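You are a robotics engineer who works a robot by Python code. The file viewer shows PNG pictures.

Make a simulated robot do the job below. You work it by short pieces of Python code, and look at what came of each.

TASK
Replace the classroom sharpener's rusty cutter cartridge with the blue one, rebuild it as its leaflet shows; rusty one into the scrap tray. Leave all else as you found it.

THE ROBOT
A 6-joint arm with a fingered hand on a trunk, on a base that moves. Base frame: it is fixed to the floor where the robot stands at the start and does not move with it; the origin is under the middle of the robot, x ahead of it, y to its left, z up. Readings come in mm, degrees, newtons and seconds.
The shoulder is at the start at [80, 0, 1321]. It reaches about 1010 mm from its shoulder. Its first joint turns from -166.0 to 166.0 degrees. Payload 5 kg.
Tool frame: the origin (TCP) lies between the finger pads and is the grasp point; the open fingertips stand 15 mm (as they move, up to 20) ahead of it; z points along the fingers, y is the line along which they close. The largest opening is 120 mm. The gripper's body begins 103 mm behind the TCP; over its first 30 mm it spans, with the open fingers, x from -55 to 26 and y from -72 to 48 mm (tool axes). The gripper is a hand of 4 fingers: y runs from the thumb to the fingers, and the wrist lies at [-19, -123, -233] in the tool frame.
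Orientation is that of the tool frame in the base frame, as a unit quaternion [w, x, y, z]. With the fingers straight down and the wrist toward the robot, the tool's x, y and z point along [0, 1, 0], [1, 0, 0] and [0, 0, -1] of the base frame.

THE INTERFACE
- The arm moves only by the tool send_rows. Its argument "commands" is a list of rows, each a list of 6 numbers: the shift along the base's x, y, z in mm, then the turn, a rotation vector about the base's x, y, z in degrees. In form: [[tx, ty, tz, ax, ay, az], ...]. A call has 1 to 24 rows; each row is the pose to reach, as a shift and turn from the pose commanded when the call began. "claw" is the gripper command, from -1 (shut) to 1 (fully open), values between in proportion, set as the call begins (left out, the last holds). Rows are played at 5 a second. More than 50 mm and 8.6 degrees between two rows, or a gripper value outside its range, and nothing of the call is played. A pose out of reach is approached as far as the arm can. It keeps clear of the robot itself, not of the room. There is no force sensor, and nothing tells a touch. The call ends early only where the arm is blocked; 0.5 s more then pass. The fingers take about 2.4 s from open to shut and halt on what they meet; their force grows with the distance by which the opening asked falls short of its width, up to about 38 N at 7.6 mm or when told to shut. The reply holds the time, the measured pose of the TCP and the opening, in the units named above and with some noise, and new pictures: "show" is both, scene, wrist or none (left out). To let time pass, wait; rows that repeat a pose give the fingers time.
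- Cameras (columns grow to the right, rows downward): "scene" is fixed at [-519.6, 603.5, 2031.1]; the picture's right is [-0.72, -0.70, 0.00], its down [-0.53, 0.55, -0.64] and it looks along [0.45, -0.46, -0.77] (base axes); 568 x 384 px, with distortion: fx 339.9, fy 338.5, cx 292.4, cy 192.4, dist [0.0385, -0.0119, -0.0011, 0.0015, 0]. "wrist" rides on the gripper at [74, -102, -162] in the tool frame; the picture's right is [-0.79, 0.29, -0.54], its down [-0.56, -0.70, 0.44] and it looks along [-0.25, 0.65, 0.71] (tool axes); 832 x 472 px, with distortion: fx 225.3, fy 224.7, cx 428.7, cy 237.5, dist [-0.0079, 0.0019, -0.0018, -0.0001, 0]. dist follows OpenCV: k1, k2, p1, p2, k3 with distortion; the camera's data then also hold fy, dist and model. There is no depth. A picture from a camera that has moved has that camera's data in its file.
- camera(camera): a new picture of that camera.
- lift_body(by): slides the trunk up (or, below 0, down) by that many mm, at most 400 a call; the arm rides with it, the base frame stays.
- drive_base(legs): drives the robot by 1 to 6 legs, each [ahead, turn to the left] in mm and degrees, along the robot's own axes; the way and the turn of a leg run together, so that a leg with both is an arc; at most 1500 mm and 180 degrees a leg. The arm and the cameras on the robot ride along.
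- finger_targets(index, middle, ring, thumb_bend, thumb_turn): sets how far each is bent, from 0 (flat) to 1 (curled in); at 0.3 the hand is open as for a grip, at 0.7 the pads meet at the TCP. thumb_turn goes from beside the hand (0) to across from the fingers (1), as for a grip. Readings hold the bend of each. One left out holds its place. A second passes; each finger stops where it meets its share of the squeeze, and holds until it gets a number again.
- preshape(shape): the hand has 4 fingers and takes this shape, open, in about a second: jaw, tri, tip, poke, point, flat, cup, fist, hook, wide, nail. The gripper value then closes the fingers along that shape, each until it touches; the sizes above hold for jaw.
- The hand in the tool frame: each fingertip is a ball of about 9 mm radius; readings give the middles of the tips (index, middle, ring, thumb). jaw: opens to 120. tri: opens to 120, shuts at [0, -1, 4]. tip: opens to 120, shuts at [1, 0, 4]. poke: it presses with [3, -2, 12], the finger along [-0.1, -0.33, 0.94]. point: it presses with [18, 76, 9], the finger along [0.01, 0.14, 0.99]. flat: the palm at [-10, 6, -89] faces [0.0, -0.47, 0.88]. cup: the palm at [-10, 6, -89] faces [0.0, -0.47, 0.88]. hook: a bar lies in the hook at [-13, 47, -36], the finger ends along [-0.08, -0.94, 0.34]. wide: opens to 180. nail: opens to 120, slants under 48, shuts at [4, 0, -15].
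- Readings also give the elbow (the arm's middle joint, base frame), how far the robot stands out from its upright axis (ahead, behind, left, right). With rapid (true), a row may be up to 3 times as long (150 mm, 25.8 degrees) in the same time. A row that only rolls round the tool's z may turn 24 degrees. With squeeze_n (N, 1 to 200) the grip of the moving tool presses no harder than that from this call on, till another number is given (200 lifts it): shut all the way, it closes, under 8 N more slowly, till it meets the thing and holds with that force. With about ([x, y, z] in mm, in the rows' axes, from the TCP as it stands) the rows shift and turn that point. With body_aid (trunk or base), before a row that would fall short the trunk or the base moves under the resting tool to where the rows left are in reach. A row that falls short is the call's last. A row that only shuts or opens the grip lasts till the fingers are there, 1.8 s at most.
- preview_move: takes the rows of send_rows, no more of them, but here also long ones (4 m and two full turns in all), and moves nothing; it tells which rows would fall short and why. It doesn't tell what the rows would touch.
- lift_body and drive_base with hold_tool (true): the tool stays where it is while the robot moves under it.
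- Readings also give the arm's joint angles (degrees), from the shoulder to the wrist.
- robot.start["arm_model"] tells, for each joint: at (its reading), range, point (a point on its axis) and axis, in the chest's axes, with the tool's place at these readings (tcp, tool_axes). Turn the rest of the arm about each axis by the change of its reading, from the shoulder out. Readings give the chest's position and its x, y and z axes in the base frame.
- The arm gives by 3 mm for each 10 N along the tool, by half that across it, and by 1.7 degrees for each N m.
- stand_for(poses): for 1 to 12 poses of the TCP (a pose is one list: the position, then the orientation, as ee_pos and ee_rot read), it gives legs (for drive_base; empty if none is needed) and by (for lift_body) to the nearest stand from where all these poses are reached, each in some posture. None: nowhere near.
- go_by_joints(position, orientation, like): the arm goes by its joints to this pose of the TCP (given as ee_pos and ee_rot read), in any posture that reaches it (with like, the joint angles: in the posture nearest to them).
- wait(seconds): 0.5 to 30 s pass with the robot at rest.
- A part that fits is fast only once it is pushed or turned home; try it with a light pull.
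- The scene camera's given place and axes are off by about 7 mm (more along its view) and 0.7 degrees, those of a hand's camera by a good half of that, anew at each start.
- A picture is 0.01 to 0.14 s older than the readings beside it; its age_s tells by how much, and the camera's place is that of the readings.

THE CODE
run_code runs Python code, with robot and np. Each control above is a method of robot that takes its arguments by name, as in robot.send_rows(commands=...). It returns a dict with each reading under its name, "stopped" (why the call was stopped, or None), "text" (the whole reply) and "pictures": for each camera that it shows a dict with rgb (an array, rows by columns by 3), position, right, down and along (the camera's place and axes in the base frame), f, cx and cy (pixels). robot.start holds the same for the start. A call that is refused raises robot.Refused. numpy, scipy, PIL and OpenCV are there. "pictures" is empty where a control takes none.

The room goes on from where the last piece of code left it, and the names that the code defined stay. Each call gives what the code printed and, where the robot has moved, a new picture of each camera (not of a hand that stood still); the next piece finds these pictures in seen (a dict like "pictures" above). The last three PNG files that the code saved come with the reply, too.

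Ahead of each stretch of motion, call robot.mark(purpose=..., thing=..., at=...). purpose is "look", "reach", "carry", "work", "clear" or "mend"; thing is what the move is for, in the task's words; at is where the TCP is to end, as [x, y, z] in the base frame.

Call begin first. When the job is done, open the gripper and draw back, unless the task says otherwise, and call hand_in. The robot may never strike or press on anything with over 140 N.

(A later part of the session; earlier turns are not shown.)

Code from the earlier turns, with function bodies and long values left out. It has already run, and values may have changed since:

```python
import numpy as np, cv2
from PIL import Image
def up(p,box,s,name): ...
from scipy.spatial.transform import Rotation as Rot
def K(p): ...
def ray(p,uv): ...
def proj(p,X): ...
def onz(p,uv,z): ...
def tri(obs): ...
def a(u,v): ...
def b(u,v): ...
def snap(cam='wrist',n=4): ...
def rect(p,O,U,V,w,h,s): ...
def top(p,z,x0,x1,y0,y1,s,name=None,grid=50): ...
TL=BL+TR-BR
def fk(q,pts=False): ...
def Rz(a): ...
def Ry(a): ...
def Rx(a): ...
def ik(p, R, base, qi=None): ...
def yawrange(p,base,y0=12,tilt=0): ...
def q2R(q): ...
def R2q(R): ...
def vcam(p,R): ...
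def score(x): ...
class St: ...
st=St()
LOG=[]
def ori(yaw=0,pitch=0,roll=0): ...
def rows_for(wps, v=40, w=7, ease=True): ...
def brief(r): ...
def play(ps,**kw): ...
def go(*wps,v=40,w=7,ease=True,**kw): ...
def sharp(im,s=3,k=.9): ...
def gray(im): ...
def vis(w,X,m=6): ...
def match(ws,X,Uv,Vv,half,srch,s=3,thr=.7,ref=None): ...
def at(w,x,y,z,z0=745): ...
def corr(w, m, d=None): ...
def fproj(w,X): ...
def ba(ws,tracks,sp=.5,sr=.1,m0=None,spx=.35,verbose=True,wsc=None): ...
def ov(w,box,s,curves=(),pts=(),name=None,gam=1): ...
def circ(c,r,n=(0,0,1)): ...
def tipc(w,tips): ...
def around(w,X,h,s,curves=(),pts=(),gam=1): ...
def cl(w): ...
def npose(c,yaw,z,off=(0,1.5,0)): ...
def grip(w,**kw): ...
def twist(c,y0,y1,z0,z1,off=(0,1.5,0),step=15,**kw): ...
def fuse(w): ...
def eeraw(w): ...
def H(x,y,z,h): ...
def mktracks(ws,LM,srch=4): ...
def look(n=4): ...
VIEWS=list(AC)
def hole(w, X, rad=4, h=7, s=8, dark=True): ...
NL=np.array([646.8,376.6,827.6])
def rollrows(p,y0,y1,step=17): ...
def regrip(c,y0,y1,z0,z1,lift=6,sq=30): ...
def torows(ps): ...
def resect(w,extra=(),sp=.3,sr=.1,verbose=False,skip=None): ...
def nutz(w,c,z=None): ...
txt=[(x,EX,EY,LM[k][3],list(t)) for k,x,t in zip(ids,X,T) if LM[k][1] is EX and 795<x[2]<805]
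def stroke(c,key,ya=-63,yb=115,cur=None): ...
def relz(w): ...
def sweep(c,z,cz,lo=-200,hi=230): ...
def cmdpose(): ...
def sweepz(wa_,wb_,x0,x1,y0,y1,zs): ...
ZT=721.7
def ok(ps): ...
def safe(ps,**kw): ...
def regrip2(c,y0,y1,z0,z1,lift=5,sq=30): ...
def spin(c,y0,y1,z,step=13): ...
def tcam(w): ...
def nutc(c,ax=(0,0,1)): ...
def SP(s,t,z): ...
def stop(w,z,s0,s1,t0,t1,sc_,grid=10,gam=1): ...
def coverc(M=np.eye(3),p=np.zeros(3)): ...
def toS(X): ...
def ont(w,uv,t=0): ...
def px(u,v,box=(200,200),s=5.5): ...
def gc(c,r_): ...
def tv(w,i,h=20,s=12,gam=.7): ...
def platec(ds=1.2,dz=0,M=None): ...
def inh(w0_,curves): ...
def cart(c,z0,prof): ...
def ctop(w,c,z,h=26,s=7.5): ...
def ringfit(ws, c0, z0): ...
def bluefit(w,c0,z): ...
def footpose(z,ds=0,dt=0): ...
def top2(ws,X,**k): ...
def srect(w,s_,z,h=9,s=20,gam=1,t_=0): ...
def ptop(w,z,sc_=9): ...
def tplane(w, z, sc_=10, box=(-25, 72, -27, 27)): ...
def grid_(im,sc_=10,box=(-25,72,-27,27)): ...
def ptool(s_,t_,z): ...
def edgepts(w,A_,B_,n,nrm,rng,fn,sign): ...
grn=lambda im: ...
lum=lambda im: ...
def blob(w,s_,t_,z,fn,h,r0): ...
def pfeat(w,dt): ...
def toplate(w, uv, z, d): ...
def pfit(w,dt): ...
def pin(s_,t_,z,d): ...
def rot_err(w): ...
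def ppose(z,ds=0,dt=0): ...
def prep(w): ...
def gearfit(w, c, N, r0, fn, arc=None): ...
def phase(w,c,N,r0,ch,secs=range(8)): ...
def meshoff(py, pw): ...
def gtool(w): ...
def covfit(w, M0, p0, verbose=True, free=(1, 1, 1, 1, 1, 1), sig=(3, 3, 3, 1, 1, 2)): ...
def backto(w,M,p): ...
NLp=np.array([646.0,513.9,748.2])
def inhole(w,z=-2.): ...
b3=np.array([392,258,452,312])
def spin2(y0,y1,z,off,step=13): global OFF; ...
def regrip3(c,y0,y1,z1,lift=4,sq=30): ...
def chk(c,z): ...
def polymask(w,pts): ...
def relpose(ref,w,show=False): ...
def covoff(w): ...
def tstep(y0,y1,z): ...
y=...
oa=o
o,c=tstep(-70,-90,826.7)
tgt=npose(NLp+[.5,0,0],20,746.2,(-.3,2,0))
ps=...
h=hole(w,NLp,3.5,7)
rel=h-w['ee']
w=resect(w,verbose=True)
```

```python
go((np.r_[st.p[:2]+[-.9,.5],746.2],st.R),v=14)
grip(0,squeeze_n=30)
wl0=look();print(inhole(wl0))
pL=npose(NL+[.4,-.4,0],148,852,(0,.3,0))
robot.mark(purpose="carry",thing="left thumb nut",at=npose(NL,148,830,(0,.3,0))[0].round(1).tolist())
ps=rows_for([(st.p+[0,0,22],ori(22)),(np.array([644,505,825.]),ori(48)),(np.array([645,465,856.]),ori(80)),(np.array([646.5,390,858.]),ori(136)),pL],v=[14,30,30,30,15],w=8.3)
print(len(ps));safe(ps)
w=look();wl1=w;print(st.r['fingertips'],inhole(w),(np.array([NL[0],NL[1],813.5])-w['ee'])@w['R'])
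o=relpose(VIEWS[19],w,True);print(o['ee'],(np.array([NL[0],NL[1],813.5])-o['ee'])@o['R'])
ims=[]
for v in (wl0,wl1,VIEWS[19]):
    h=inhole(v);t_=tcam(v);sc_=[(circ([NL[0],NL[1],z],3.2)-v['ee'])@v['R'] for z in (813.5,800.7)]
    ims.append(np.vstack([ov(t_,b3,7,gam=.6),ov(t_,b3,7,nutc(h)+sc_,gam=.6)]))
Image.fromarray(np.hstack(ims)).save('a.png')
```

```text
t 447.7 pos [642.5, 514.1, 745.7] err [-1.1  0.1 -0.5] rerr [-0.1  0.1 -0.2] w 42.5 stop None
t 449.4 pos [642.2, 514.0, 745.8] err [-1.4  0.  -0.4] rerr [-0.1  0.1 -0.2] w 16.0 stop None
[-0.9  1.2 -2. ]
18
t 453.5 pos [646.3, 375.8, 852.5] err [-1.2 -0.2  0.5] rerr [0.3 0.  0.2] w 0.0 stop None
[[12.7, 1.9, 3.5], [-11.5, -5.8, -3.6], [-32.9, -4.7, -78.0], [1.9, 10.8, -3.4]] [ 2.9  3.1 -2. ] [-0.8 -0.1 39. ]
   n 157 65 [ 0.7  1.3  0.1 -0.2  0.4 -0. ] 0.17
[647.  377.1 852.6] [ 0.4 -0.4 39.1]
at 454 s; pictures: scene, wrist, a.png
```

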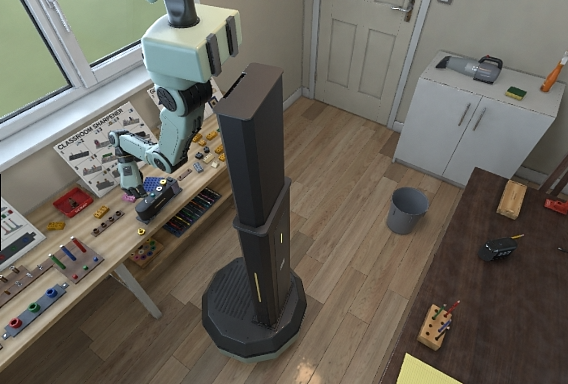

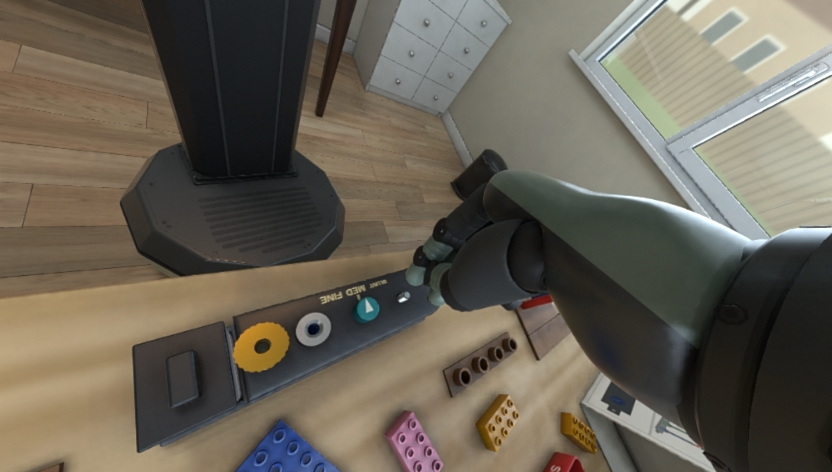

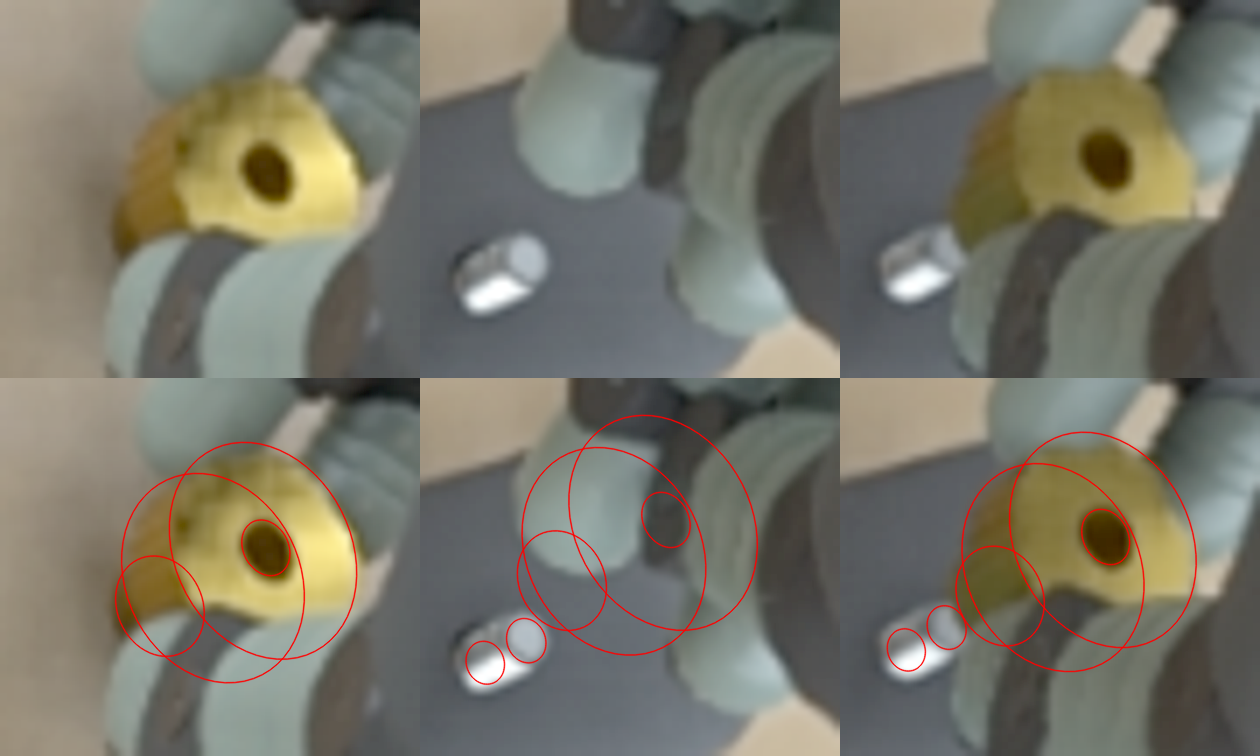

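```python
s1=snap('scene',8)
print(s1.keys())
Image.fromarray(ov(s1,np.array([90,170,200,260]),9)).save('a.png')
print(onz(s1,(141,231),ZT+10),onz(s1,(141,231),ZT+20))
Image.fromarray(top(s1,ZT+12,500,800,350,700,3,grid=50)).save('b.png')
Image.fromarray(ov(wl1,np.array([380,200,620,400]),4,gam=.7)).save('c.png')
```

```text
dict_keys(['position', 'right', 'down', 'along', 'f', 'cx', 'cy', 'fy', 'dist', 'model', 'age_s', 'rgb'])
[574.6 461.4 731.7] [566.1 462.5 741.7]
at 454 s; pictures: a.png, b.png, c.png
```

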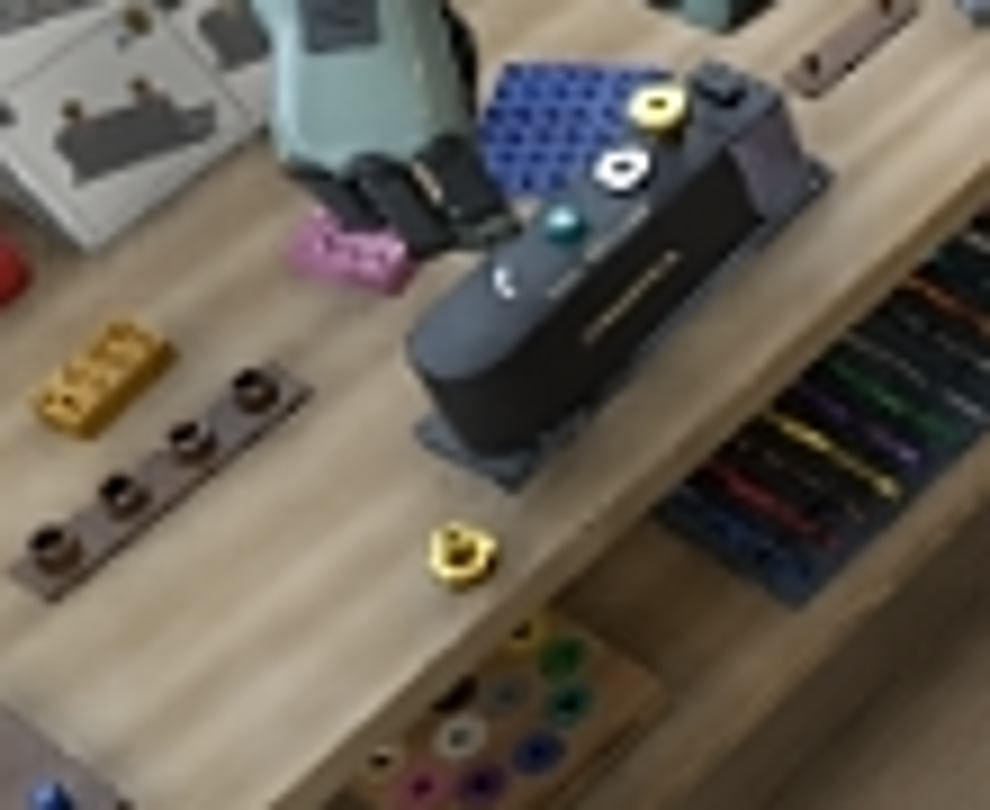

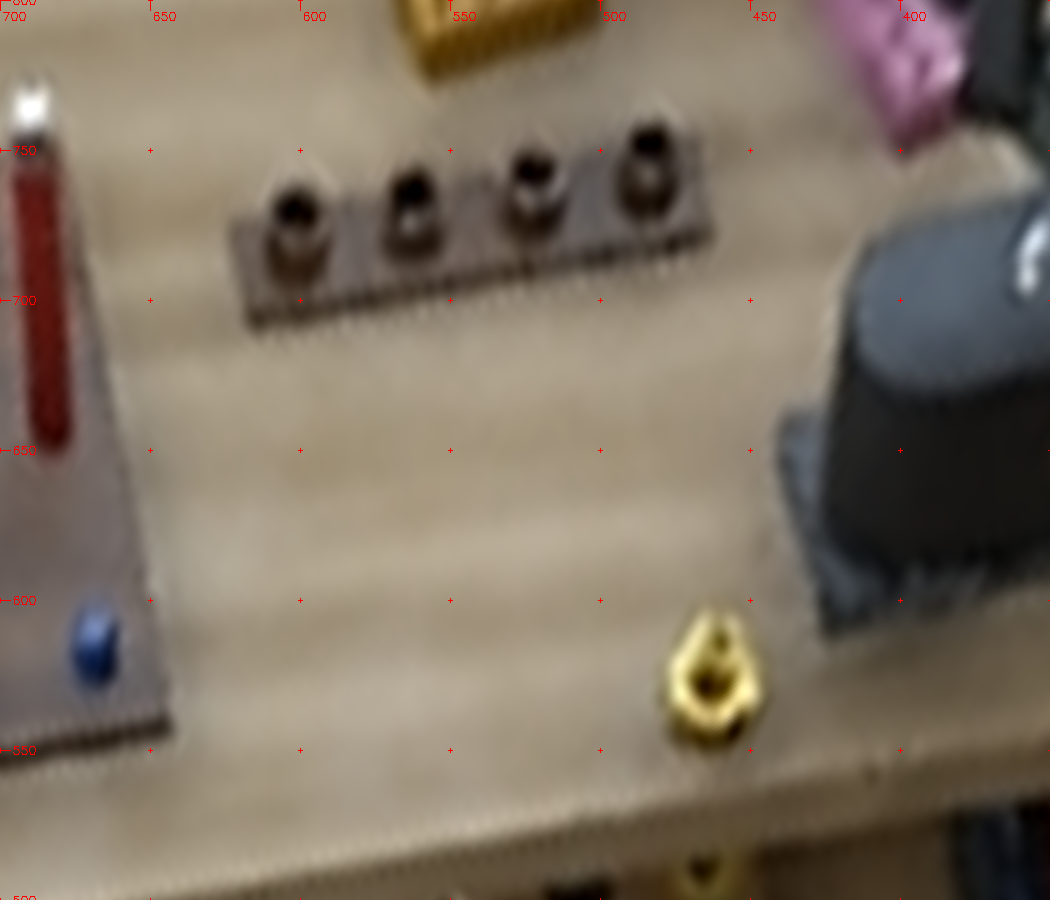

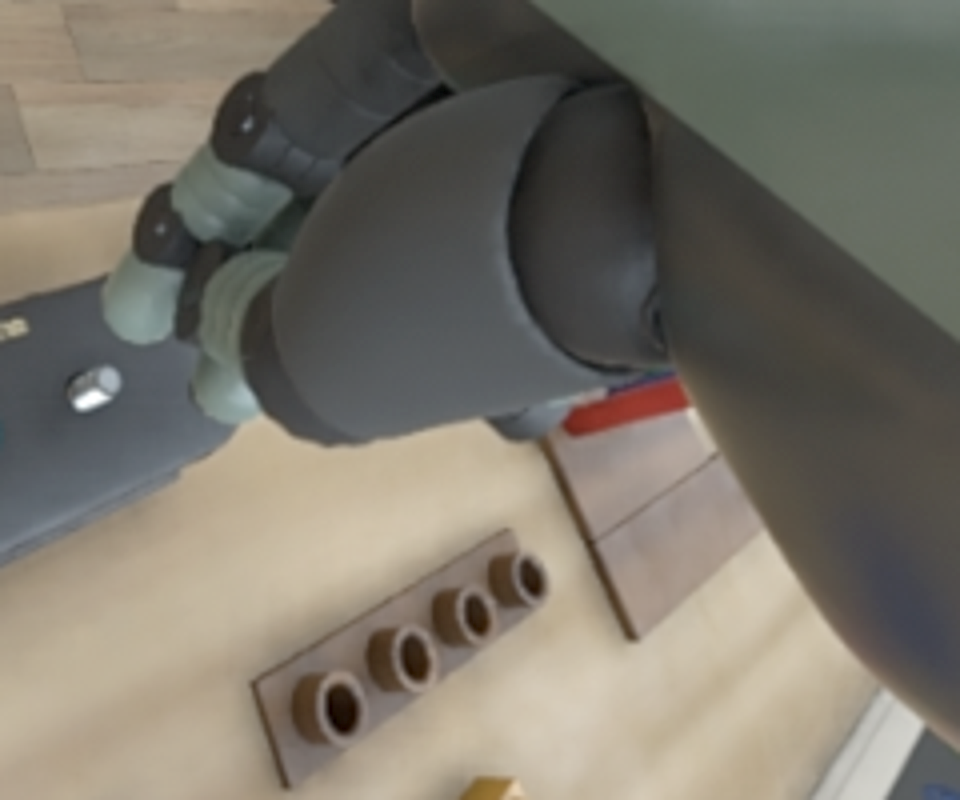

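```python
print(robot.start['arm_model'])
seen_=set()
for r in LOG:
    k=(r.get('shape'),round(r['gripper_width']/6))
    if r.get('shape')!='tri' and k not in seen_:
        seen_.add(k);print(r['time_s'],r.get('shape'),r['gripper_width'],r['bend'],r['fingertips'])
print(st.r['joint angles'],st.r['chest position'],st.r['elbow'])
```

```text
{'at': [5.6, 11.58, 0.0, 121.6, 3.38, -96.3, -4.1], 'range': [[-164.0, 164.0], [-66.0, 124.0], [0.0, 0.0], [2.0, 147.0], [-164.0, 164.0], [-115.0, 115.0], [-172.0, 172.0]], 'point': [[79.9, 0.0, 105.1], [79.9, 0.0, 0.1], [104.3, -2.4, -119.6], [199.0, -11.7, -391.0], [304.3, -22.0, -344.8], [472.1, -38.4, -186.6], [514.2, -38.4, -242.5]], 'axis': [[0.0001, 0.0, -1.0], [-0.0976, -0.9952, 0.0], [0.0, 0.0, 0.0], [-0.0976, -0.9952, 0.0], [0.7257, -0.0711, 0.6843], [-0.0573, -0.9974, -0.043], [0.6019, -0.0002, -0.7986]], 'slides': [False, False, False, False, False, False, False], 'tcp': [595.0, -19.0, -419.6], 'tool_axes': [[0.0001, 1.0, -0.0001], [1.0, -0.0001, 0.0001], [0.0001, -0.0001, -1.0]]}
11.4 jaw 119.6 [0.3, 0.3, 0.3, 0.3, 0.97] [[8.2, 68.0, 4.0], [-13.1, 69.1, 5.4], [-35.1, 68.6, 0.1], [0.1, -68.5, 1.6]]
236.1 nail 48.5 [0.63, 0.93, 0.95, 0.43, 1.0] [[1.8, 33.2, -15.2], [-11.7, -4.1, -54.6], [-32.8, -7.8, -66.0], [2.7, -33.9, -16.1]]
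240.1 nail 41.7 [0.68, 0.95, 0.97, 0.47, 1.0] [[3.1, 29.3, -15.6], [-11.7, -4.6, -61.2], [-32.3, -8.0, -70.2], [2.2, -31.8, -16.0]]
246.6 nail 60.4 [0.54, 0.93, 0.95, 0.42, 1.0] [[-0.5, 39.1, -5.5], [-10.8, -5.1, -55.6], [-33.0, -8.0, -65.5], [0.0, -39.4, -6.2]]
[15.9, 23.2, 0.0, 59.9, 25.4, -110.6, -135.4] [169.1, 203.8, 1522.0] [433.0, 268.3, 1166.0]
at 454 s; pictures: none, as the robot has not moved
```

```python
qn=np.array(st.r['joint angles'])
def oriT(yaw,th): return ori(yaw,0,-th)
def solve(p,R,cz,qi=None):
    base=(168.6,203.4,25.6,cz)
    best=None
    for q_ in ([qi] if qi is not None else [np.array([0,10,0,90,0,-80,0.]),np.array([0,10,0,90,40,-80,-60.]),np.array([0,10,0,90,-40,-80,60.])]):
        q,e=ik(p,R,base,q_)
        if best is None or e<best[1]-.1:best=(q,e)
    return best
for cz in (1522,1420):
  print('chest',cz)
  for nm,p,th in (('pick',(572,462,743),55),('lay',(635,545,736),-35),('pick2',(635,545,736),55),('stud',(647,377,826),-35),('stud+',(647,377,826),55),('pick-',(572,462,743),-35)):
    out=[]
    for ps_ in range(-60,151,30):
        q,e=solve(p,oriT(ps_,th),cz);out.append(f"{ps_}:"+(f"[{q[3]:.0f},{q[4]:.0f},{q[5]:.0f},{q[6]:.0f}]" if e<1 else 'x'))
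    print(' ',nm,th,' '.join(out))
```

```text
chest 1522
  pick 55 -60:x -30:x 0:x 30:[46,-70,-70,54] 60:[65,-85,-42,44] 90:[71,-47,11,-25] 120:[65,-102,56,-1] 150:[46,61,-83,166]
  lay -35 -60:[43,-57,-63,162] -30:[60,-59,-35,133] 0:[61,24,-13,21] 30:[47,63,-40,-44] 60:x 90:x 120:x 150:x
  pick2 55 -60:x -30:x 0:x 30:x 60:[44,-91,-40,50] 90:[56,-12,8,-56] 120:[49,-94,45,-3] 150:x
  stud -35 -60:[90,-50,-60,130] -30:[94,-16,-29,70] 0:[89,43,-45,-12] 30:[75,51,-71,-41] 60:[54,48,-87,-62] 90:x 120:x 150:x
  stud+ 55 -60:x -30:x 0:[57,-63,-86,44] 30:[78,-68,-61,28] 60:[88,-62,-20,3] 90:[88,69,-36,-152] 120:[78,65,-76,-170] 150:x
  pick- -35 -60:[67,-54,-68,157] -30:[76,-58,-34,130] 0:[76,44,-19,-5] 30:[66,58,-51,-46] 60:[44,53,-71,-67] 90:x 120:x 150:x
chest 1420
  pick 55 -60:x -30:x 0:[56,-58,-98,49] 30:[78,-64,-79,33] 60:[92,-67,-47,18] 90:[96,39,-13,-109] 120:[91,67,-62,-161] 150:x
  lay -35 -60:[75,-50,-77,142] -30:[87,-42,-48,110] 0:[88,10,-32,36] 30:[78,46,-53,-20] 60:[56,51,-74,-48] 90:x 120:x 150:x
  pick2 55 -60:x -30:x 0:x 30:[56,-66,-74,37] 60:[77,-66,-44,17] 90:[85,8,-12,-76] 120:[80,67,-50,-154] 150:x
  stud -35 -60:[110,-44,-72,116] -30:[114,-11,-45,64] 0:[109,34,-58,1] 30:[96,48,-82,-27] 60:[78,49,-100,-48] 90:[57,42,-112,-70] 120:x 150:[19,10,-115,-118]
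  stud+ 55 -60:[19,-38,-115,74] -30:[59,-56,-112,45] 0:[82,-63,-95,26] 30:[100,-60,-68,11] 60:[109,-36,-32,-26] 90:[109,52,-45,-130] 120:[99,63,-84,-154] 150:[81,60,-110,-169]
  pick- -35 -60:[92,-50,-80,142] -30:[100,-42,-45,109] 0:[99,24,-34,17] 30:[91,48,-63,-28] 60:[76,49,-85,-49] 90:[55,44,-98,-69] 120:[25,32,-100,-93] 150:x
at 454 s; pictures: none, as the robot has not moved
```

```python
for cz in (1522,1490,1450,1420):
  print('chest',cz)
  for pl in ((620,570,736),(605,560,736)):
    for ps_ in (35,45,55):
        out=[]
        for th in (-35,10,55):
            q,e=solve(pl,oriT(ps_,th),cz);out.append(f"{th}:"+(f"[{q[3]:.0f},{q[4]:.0f},{q[5]:.0f},{q[6]:.0f}]" if e<1 else 'x'))
        print('  ',pl,ps_,' '.join(out))
```

```text
chest 1522
   (620, 570, 736) 35 -35:[45,64,-41,-47] 10:[64,-25,-37,23] 55:x
   (620, 570, 736) 45 -35:[33,65,-48,-58] 10:[65,-13,-33,3] 55:x
   (620, 570, 736) 55 -35:x 10:[66,2,-32,-20] 55:[34,-88,-48,55]
   (605, 560, 736) 35 -35:[49,62,-42,-45] 10:[68,-25,-38,24] 55:x
   (605, 560, 736) 45 -35:[40,63,-50,-55] 10:[69,-13,-34,4] 55:[23,-83,-57,62]
   (605, 560, 736) 55 -35:[23,64,-54,-68] 10:[69,2,-33,-20] 55:[40,-86,-49,52]
chest 1490
   (620, 570, 736) 35 -35:[57,56,-45,-36] 10:[73,-22,-43,20] 55:[16,-77,-64,62]
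   (620, 570, 736) 45 -35:[49,58,-53,-46] 10:[74,-11,-39,1] 55:[40,-77,-58,48]
   (620, 570, 736) 55 -35:[37,58,-59,-57] 10:[74,2,-39,-20] 55:[50,-79,-49,41]
   (605, 560, 736) 35 -35:[61,55,-46,-36] 10:[76,-22,-44,20] 55:[30,-73,-66,55]
   (605, 560, 736) 45 -35:[54,57,-54,-45] 10:[77,-11,-40,1] 55:[45,-75,-60,46]
   (605, 560, 736) 55 -35:[44,57,-60,-54] 10:[77,2,-39,-19] 55:[54,-78,-51,41]
chest 1450
   (620, 570, 736) 35 -35:[69,50,-51,-27] 10:[82,-19,-50,16] 55:[46,-69,-69,43]
   (620, 570, 736) 45 -35:[62,52,-58,-37] 10:[83,-9,-47,-1] 55:[56,-71,-61,36]
   (620, 570, 736) 55 -35:[54,53,-65,-46] 10:[83,2,-46,-19] 55:[64,-72,-51,30]
   (605, 560, 736) 35 -35:[72,50,-51,-27] 10:[85,-20,-50,17] 55:[50,-68,-71,42]
   (605, 560, 736) 45 -35:[66,52,-59,-37] 10:[86,-10,-47,-0] 55:[60,-70,-63,36]
   (605, 560, 736) 55 -35:[58,53,-66,-45] 10:[86,2,-46,-19] 55:[67,-71,-53,30]
chest 1420
   (620, 570, 736) 35 -35:[76,47,-54,-22] 10:[88,-18,-55,14] 55:[57,-67,-72,36]
   (620, 570, 736) 45 -35:[70,50,-62,-32] 10:[89,-9,-52,-2] 55:[65,-67,-64,29]
   (620, 570, 736) 55 -35:[63,51,-69,-41] 10:[89,2,-51,-19] 55:[72,-67,-54,23]
   (605, 560, 736) 35 -35:[79,47,-55,-22] 10:[91,-18,-55,15] 55:[60,-66,-74,35]
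   (605, 560, 736) 45 -35:[73,50,-63,-32] 10:[91,-9,-52,-2] 55:[68,-67,-65,29]
   (605, 560, 736) 55 -35:[67,51,-70,-40] 10:[92,1,-51,-19] 55:[75,-67,-55,23]
at 454 s; pictures: none, as the robot has not moved
```

```python
NF=np.array([572.,462,ZT+21])
robot.mark(purpose="mend",thing="left thumb nut",at=NF.round(1).tolist())
r=robot.preshape(shape='tip');print(r['fingertips'],r['bend'])
r=robot.lift_body(by=float(1450-r['chest position'][2]),hold_tool=True);st.r=r;print(r['stopped'],r['chest position'],r['ee_pos'])
p_=cmdpose();print(p_,st.p);st.p=p_
ps=rows_for([(np.array([615,415,850.]),oriT(105,0)),(np.array([575,462,825.]),oriT(62,8)),(np.array([555,479,805.]),oriT(48,22))],v=30,w=8.3)
print(len(ps));safe(ps,claw=cl(36),squeeze_n=8)
print(st.r['fingertips'],st.r['joint angles'])
w=look();wf0=w;wf0r=resect(w,txt,verbose=True)
Image.fromarray(around(wf0r,NF,70,6,[circ([572,462,ZT+z],r_) for z,r_ in((0,14),(12,14),(26.5,7))])).save('a.png')
```

```text
[[1.1, 65.8, 3.6], [-12.3, -4.0, -53.8], [-32.9, -6.3, -66.9], [-0.9, -65.6, 2.4]] [0.32, 0.92, 0.96, 0.33, 0.99]
None [168.8, 203.8, 1499.1] [645.9, 375.6, 852.4]
[647.  375.8 851.9] [647.5 376.  852. ]
14
t 459.7 pos [555.5, 479.5, 805.8] err [0.5 0.5 0.8] rerr [-0.1  0.   0.1] w 37.8 stop None
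[[-0.2, 26.6, 4.8], [-11.6, -4.0, -56.2], [-32.8, -7.7, -64.7], [-0.2, -28.1, 2.6]] [-21.9, -15.2, 0.0, 100.3, -23.2, -48.3, 1.8]
resect 17 [0.08, -0.16, -0.03, -0.05, -0.23, -0.06]
at 460 s; pictures: scene, wrist, a.png
```

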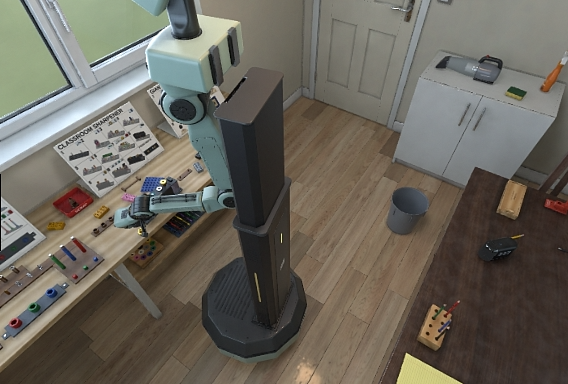

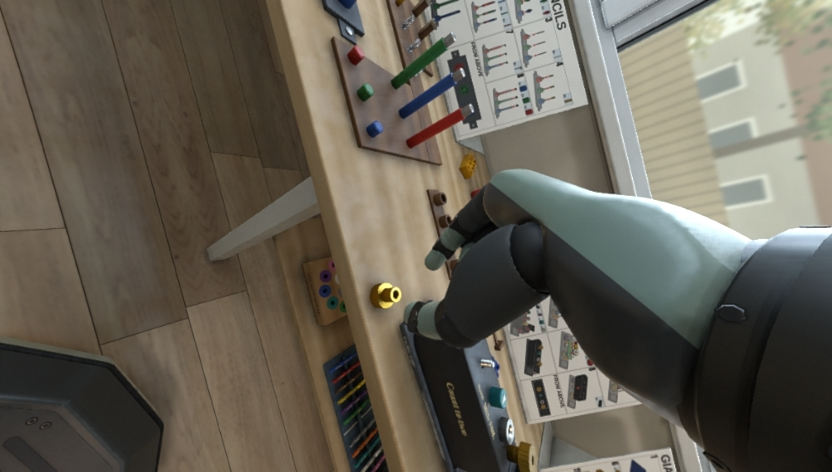

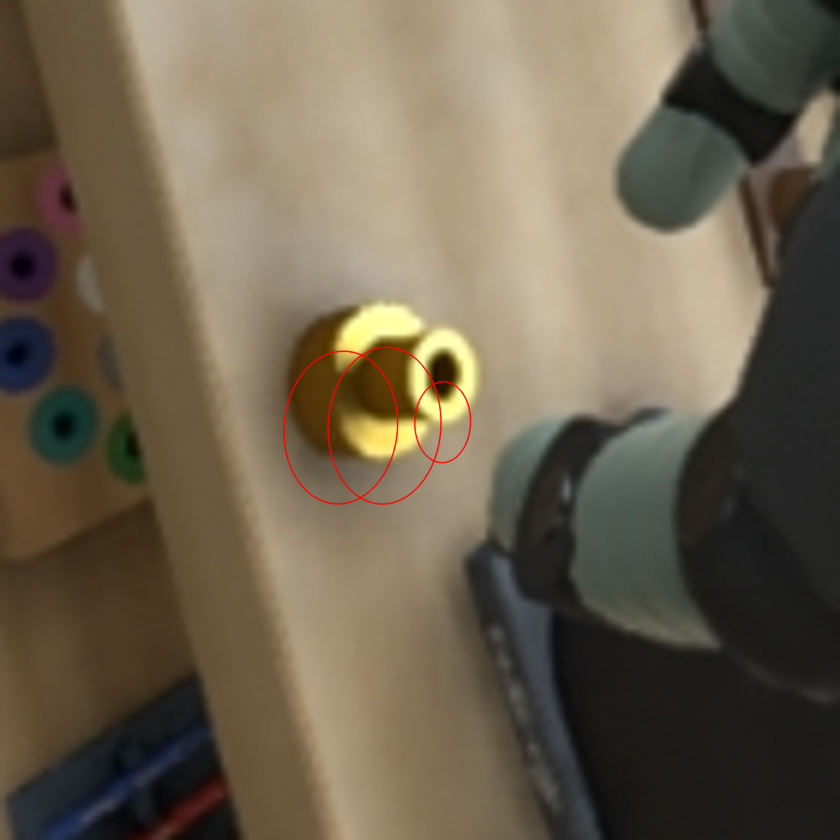

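```python
print(st.r['chest position'])
h=hole(wf0r,onz(wf0r,(395.5,294.5),ZT+26.5),3.5,6.5);print(h)
def invc(c): return [circ([c[0],c[1],ZT+z],r_) for z,r_ in((0,14),(12,14),(12,8),(26.5,8),(26.5,3.6))]
Image.fromarray(np.hstack([around(wf0r,h-[0,0,10],25,12,[],gam=.7),around(wf0r,h-[0,0,10],25,12,invc(h),gam=.7)])).save('a.png')
for ps_ in (45,50,55):
    print(ps_,[ (lambda q,e:(q.round().tolist(),round(e,1)))(*solve(p,oriT(ps_,th),st.r['chest position'][2])) for p,th in (((h[0],h[1],743),55),((610,565,736),-35),((610,565,736),55))])
```

```text
[168.7, 203.8, 1499.1]
[573.2 470.1 748.2]
45 [([-41.0, -3.0, 0.0, 64.0, -73.0, -60.0, 42.0], np.float64(0.0)), ([7.0, 13.0, 0.0, 48.0, 59.0, -52.0, -48.0], np.float64(0.0)), ([-41.0, 16.0, 0.0, 38.0, -77.0, -59.0, 50.0], np.float64(0.0))]
50 [([-40.0, -6.0, 0.0, 67.0, -75.0, -55.0, 40.0], np.float64(0.0)), ([7.0, 17.0, 0.0, 43.0, 59.0, -55.0, -53.0], np.float64(0.0)), ([-41.0, 12.0, 0.0, 44.0, -79.0, -54.0, 47.0], np.float64(0.0))]
55 [([-38.0, -8.0, 0.0, 69.0, -78.0, -49.0, 39.0], np.float64(0.0)), ([7.0, 20.0, 0.0, 37.0, 59.0, -58.0, -58.0], np.float64(0.0)), ([-40.0, 8.0, 0.0, 49.0, -80.0, -50.0, 44.0], np.float64(0.0))]
at 460 s; pictures: a.png
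```

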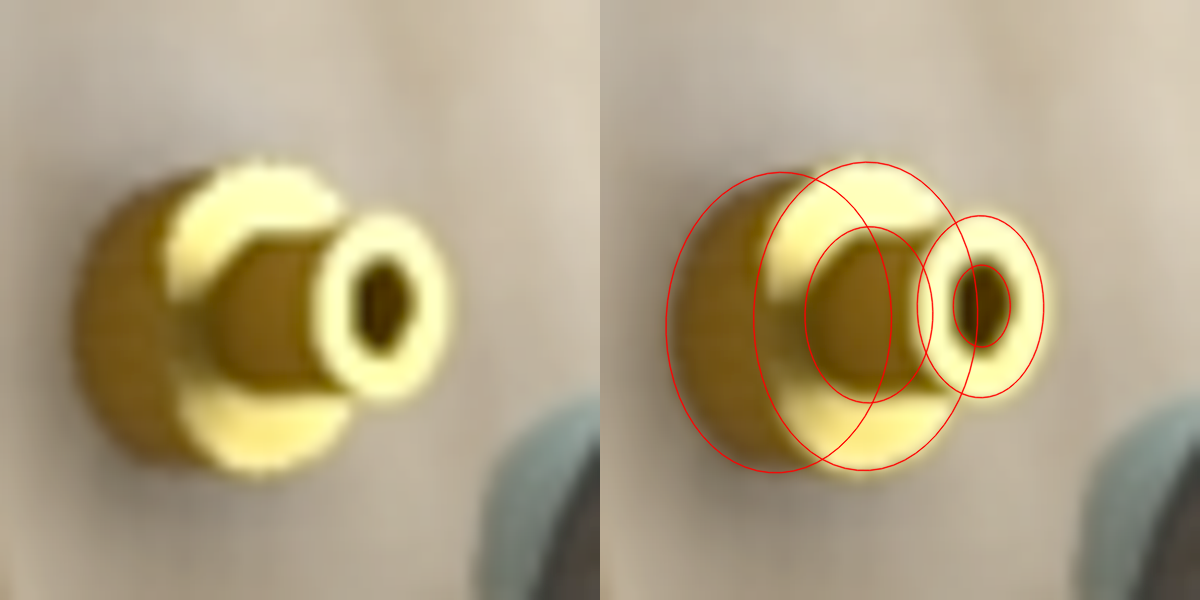

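```python
NFc=np.array([573.6,470.1]);P0=np.array([0.3,-0.7,3.8])
R1=ori(50,-2,-55)
p1=np.r_[NFc,ZT+22]-R1@P0
ps=rows_for([(p1-R1[:,2]*30+[0,0,6],R1),(p1,R1)],v=[22,13],w=8)
print(len(ps));safe(ps)
w=look();wf1=w;wf1r=resect(w,txt,verbose=True);print(st.r['fingertips'],st.r['chest position'])
for v in (wf1,wf1r): print(v['ee']+v['R']@P0)
Image.fromarray(np.hstack([around(v,np.r_[NFc,ZT+18],45,6,invc(NFc)+tipc(v,[st.r['fingertips'][0],st.r['fingertips'][3]]),gam=.7) for v in (wf1,wf1r)])).save('a.png')
```

```text
8
t 461.7 pos [570.6, 472.4, 745.9] err [-1.1 -0.1 -0.2] rerr [ 0.2 -0.  -0. ] w 37.8 stop None
[[-0.2, 26.6, 4.8], [-11.6, -4.0, -56.2], [-32.8, -7.7, -64.7], [-0.2, -28.1, 2.6]] [168.6, 203.9, 1499.1]
[572.5 470.  743.4]
[572.5 470.  743.4]
at 462 s; pictures: scene, wrist, a.png
```

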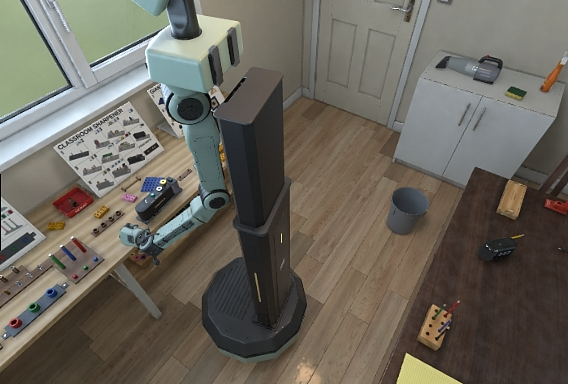

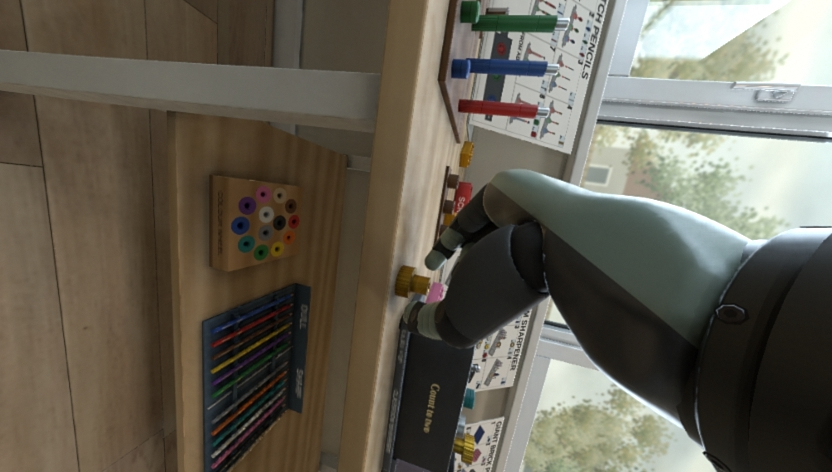

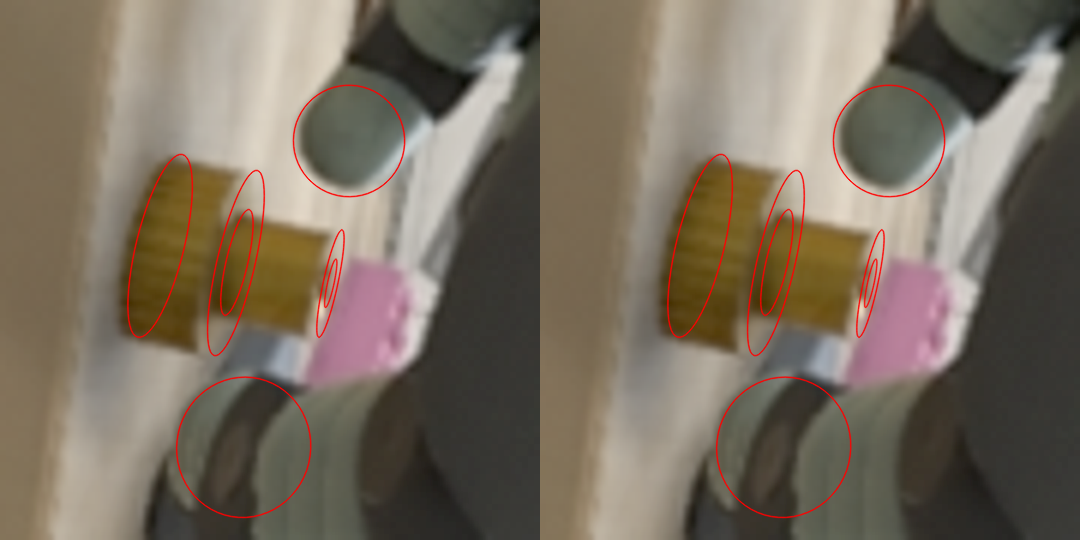

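```python
go((st.p+[.7,0,-2.2],R1),ease=False)
grip(0,squeeze_n=8)
w=look();wf2=w;print(st.r['fingertips'],st.r['bend'],w['ee']+w['R']@P0)
Image.fromarray(np.hstack([around(w,np.r_[NFc,ZT+18],35,8,[],gam=.7),around(w,np.r_[NFc,ZT+18],35,8,invc(NFc)+tipc(w,[st.r['fingertips'][0],st.r['fingertips'][3]]),gam=.7)])).save('a.png')
```

```text
t 462.3 pos [572.0, 472.2, 744.9] err [-0.4 -0.3  1. ] rerr [ 0.2 -0.  -0. ] w 37.8 stop None
t 464.0 pos [572.1, 472.2, 744.8] err [-0.3 -0.3  0.9] rerr [ 0.2 -0.  -0. ] w 14.4 stop None
[[2.2, 12.5, 3.7], [-11.1, -4.0, -57.6], [-32.6, -7.8, -66.5], [0.1, -18.1, 3.0]] [0.67, 0.94, 0.96, 0.64, 1.0] [574.  469.8 742.3]
at 464 s; pictures: scene, wrist, a.png
```

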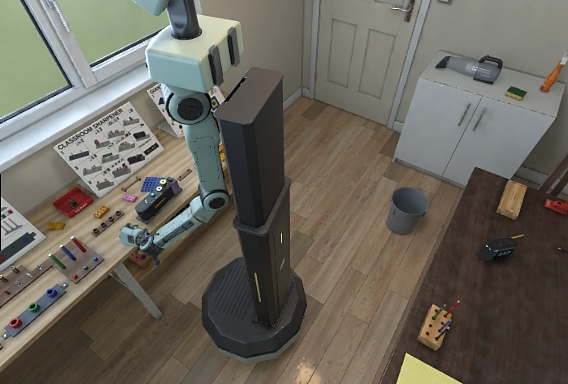

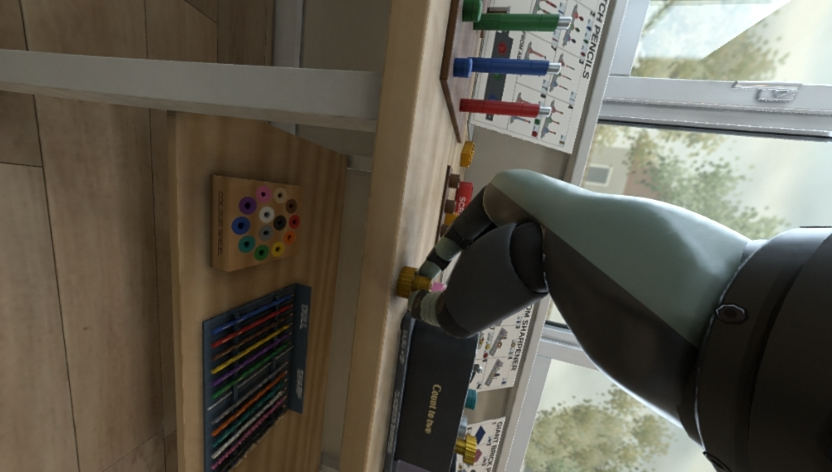

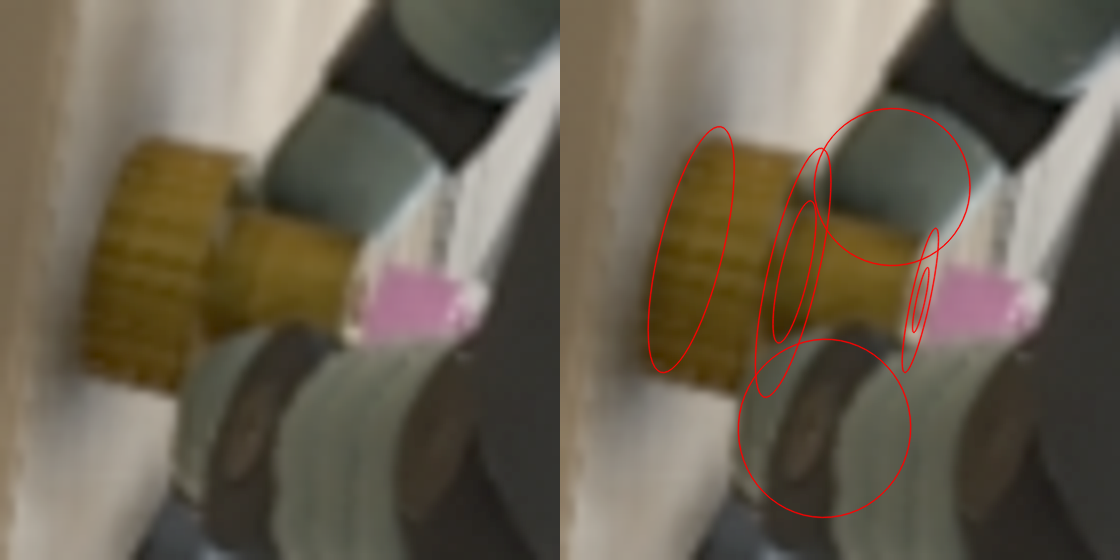

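```python
PP=np.array([1.1,-2.8,3.4])
def Rq(a): return Rz(50)@Rx(a)@Rz(-50)@R1
def pin_(x,R): return (np.array(x,float)-R@PP,R)
nut_in=dict(base=(np.r_[NFc,ZT-.8]-wf2['ee'])@wf2['R'],ax=np.array([0,0,1.])@wf2['R'])
print(nut_in,PP-nut_in['base'])
x0=st.p+R1@PP
robot.mark(purpose="mend",thing="left thumb nut",at=pin_([608,570,ZT+14],Rq(90))[0].round(1).tolist())
ps=rows_for([pin_(x0+[1,1,10],R1),pin_([590,505,ZT+45],Rq(25)),pin_([605,555,ZT+42],Rq(72)),pin_([608,570,ZT+24],Rq(90))],v=[8,20,20,14],w=8)
print(len(ps));safe(ps)
w=look();wf3=w;print(st.r['fingertips'],st.r['bend'])
def nutm(b,ax): return [circ(b+ax*z,r_,ax) for z,r_ in((0,13.7),(11.5,13.7),(25.8,8),(0,3.6))]
Image.fromarray(np.hstack([ov(tcam(v),np.array([385,250,465,330]),7,nutm(nut_in['base'],nut_in['ax']),gam=.7) for v in (wf2,w)])).save('a.png')
```

```text
{'base': array([18.1, -1.5, 15.8]), 'ax': array([-0.8,  0. , -0.6])} [-17.   -1.3 -12.4]
14
t 467.3 pos [611.4, 570.3, 748.0] err [-0.6  0.1  0.1] rerr [0.2 0.2 0.2] w 10.5 stop None
[[2.7, 12.5, 4.8], [-11.0, -3.0, -68.9], [-32.5, -4.6, -77.5], [-0.7, -17.1, 2.3]] [0.67, 1.0, 1.0, 0.65, 1.0]
at 467 s; pictures: scene, wrist, a.png
```

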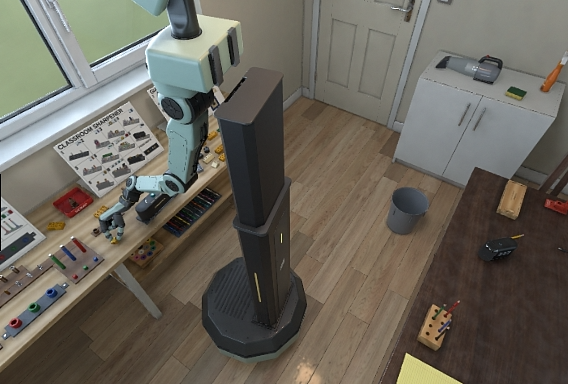

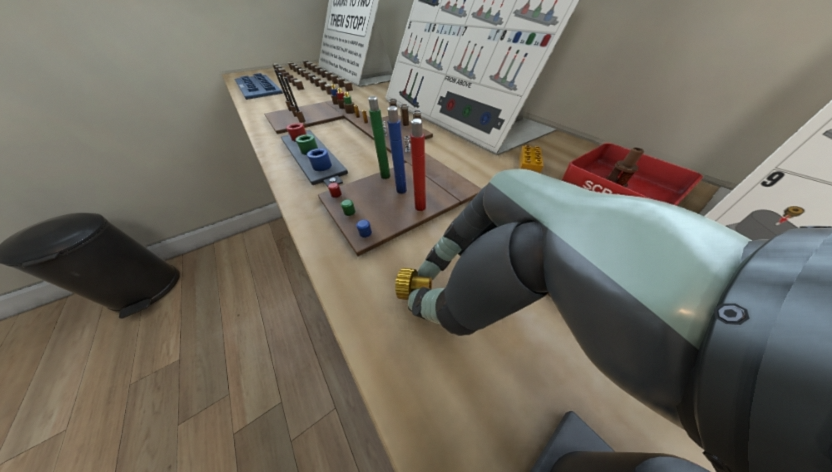

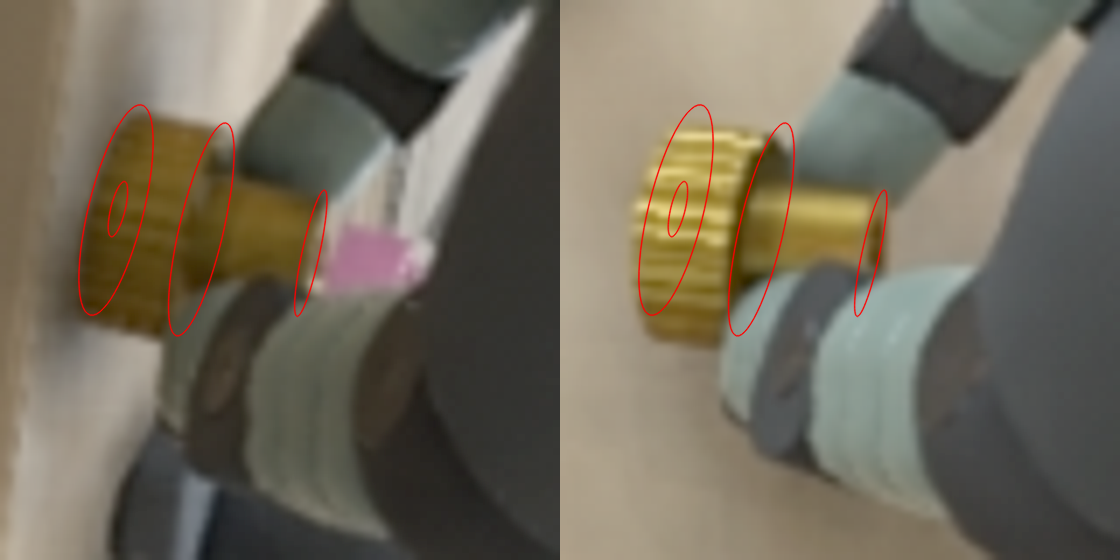

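```python
def ycol(im):
    f_=im.astype(float);return (f_[...,0]+f_[...,1])/2/(f_[...,2]+8)
def sil(v,b,ax,box,s):
    m=np.zeros((int((box[3]-box[1])*s),int((box[2]-box[0])*s)),np.uint8)
    for (z0,z1,r_) in ((0,HT,HR),(HT,TL,SR)):
        P=np.vstack([circ(b+ax*z0,r_,ax),circ(b+ax*z1,r_,ax)]);uv=((fproj(v,P)-box[:2]+.5)*s-.5)
        cv2.fillConvexPoly(m,cv2.convexHull((uv*16).astype(np.int32)),255,cv2.LINE_AA,4)
    return m/255.
HT,HR,TL,SR=11.5,13.9,25.8,7.8
def nutm(b,ax): return [circ(b+ax*z,r_,ax) for z,r_ in((0,HR),(HT,HR),(HT,SR),(TL,SR),(0,3.6),(TL,3.6))]
t3=tcam(wf3);b4=np.array([385,255,445,310])
ims=[]
for dr,yw in ((15,0),(10,4),(5,9),(12,2)):
    ax0=nut_in['ax'];pp=nut_in['base']+ax0*21+[0,-1.3,0]
    Rr=Rot.from_rotvec([0,-dr,0],degrees=True).as_matrix();ax=Rr@ax0;ax=ax+np.array([0,np.radians(yw),0]);ax/=np.linalg.norm(ax)
    print(dr,yw,(wf3['R']@ax).round(2));ims.append(ov(t3,b4,9,nutm(pp-21*ax,ax),gam=.8))
Image.fromarray(np.vstack([np.hstack(ims[:2]),np.hstack(ims[2:])])).save('a.png')
Image.fromarray(ov(t3,b4,14,gam=.8)).save('b.png')
```

```text
15 0 [ 0.8 -0.6  0.3]
10 4 [ 0.8 -0.6  0.2]
5 9 [ 0.9 -0.5  0.1]
12 2 [ 0.8 -0.6  0.2]
at 467 s; pictures: a.png, b.png
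```

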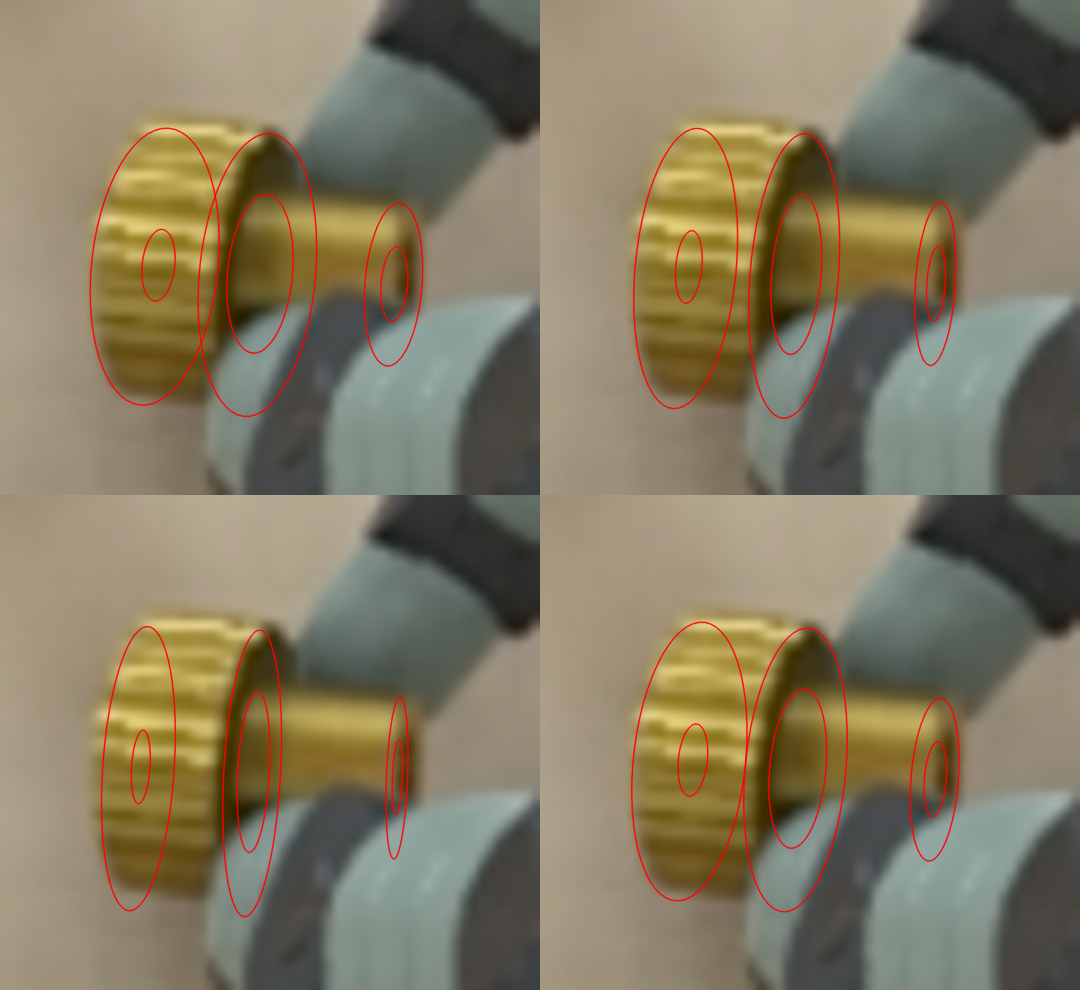

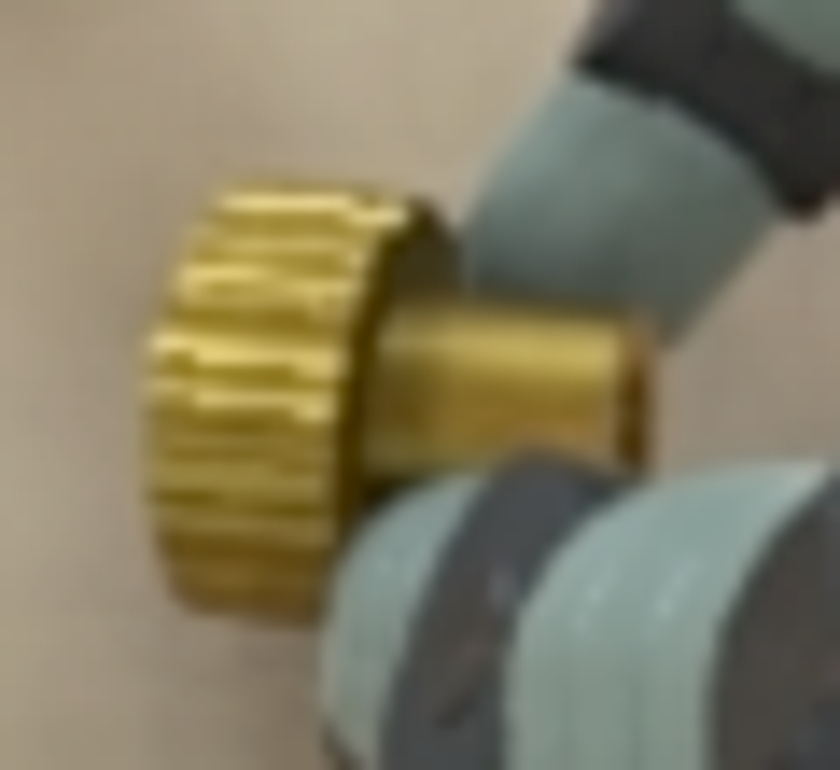

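```python
rt=np.array([np.sin(np.radians(52)),-np.cos(np.radians(52)),0])
X=np.array([608,570,ZT]);EZ=np.array([0,0,1.])
ps=[pin_(X+EZ*h_+rt*d_,Rq(90)) for h_,d_ in((21,0),(18,0),(16,.7),(14,2),(12,4.1),(10.3,5.6))]
play(ps)
w=look();wf4=w;print(st.r['fingertips'],st.r['bend'])
Image.fromarray(np.hstack([ov(tcam(v),np.array([385,250,465,330]),7,gam=.8) for v in (wf3,w)])).save('a.png')
```

```text
t 468.8 pos [616.3, 567.1, 735.2] err [-0.1  0.4  1. ] rerr [0.  0.2 0.1] w 10.6 stop None
[[2.7, 12.5, 4.8], [-11.0, -3.0, -68.9], [-32.5, -4.6, -77.5], [1.3, -16.6, 3.2]] [0.67, 1.0, 1.0, 0.65, 1.0]
at 469 s; pictures: scene, wrist, a.png
```

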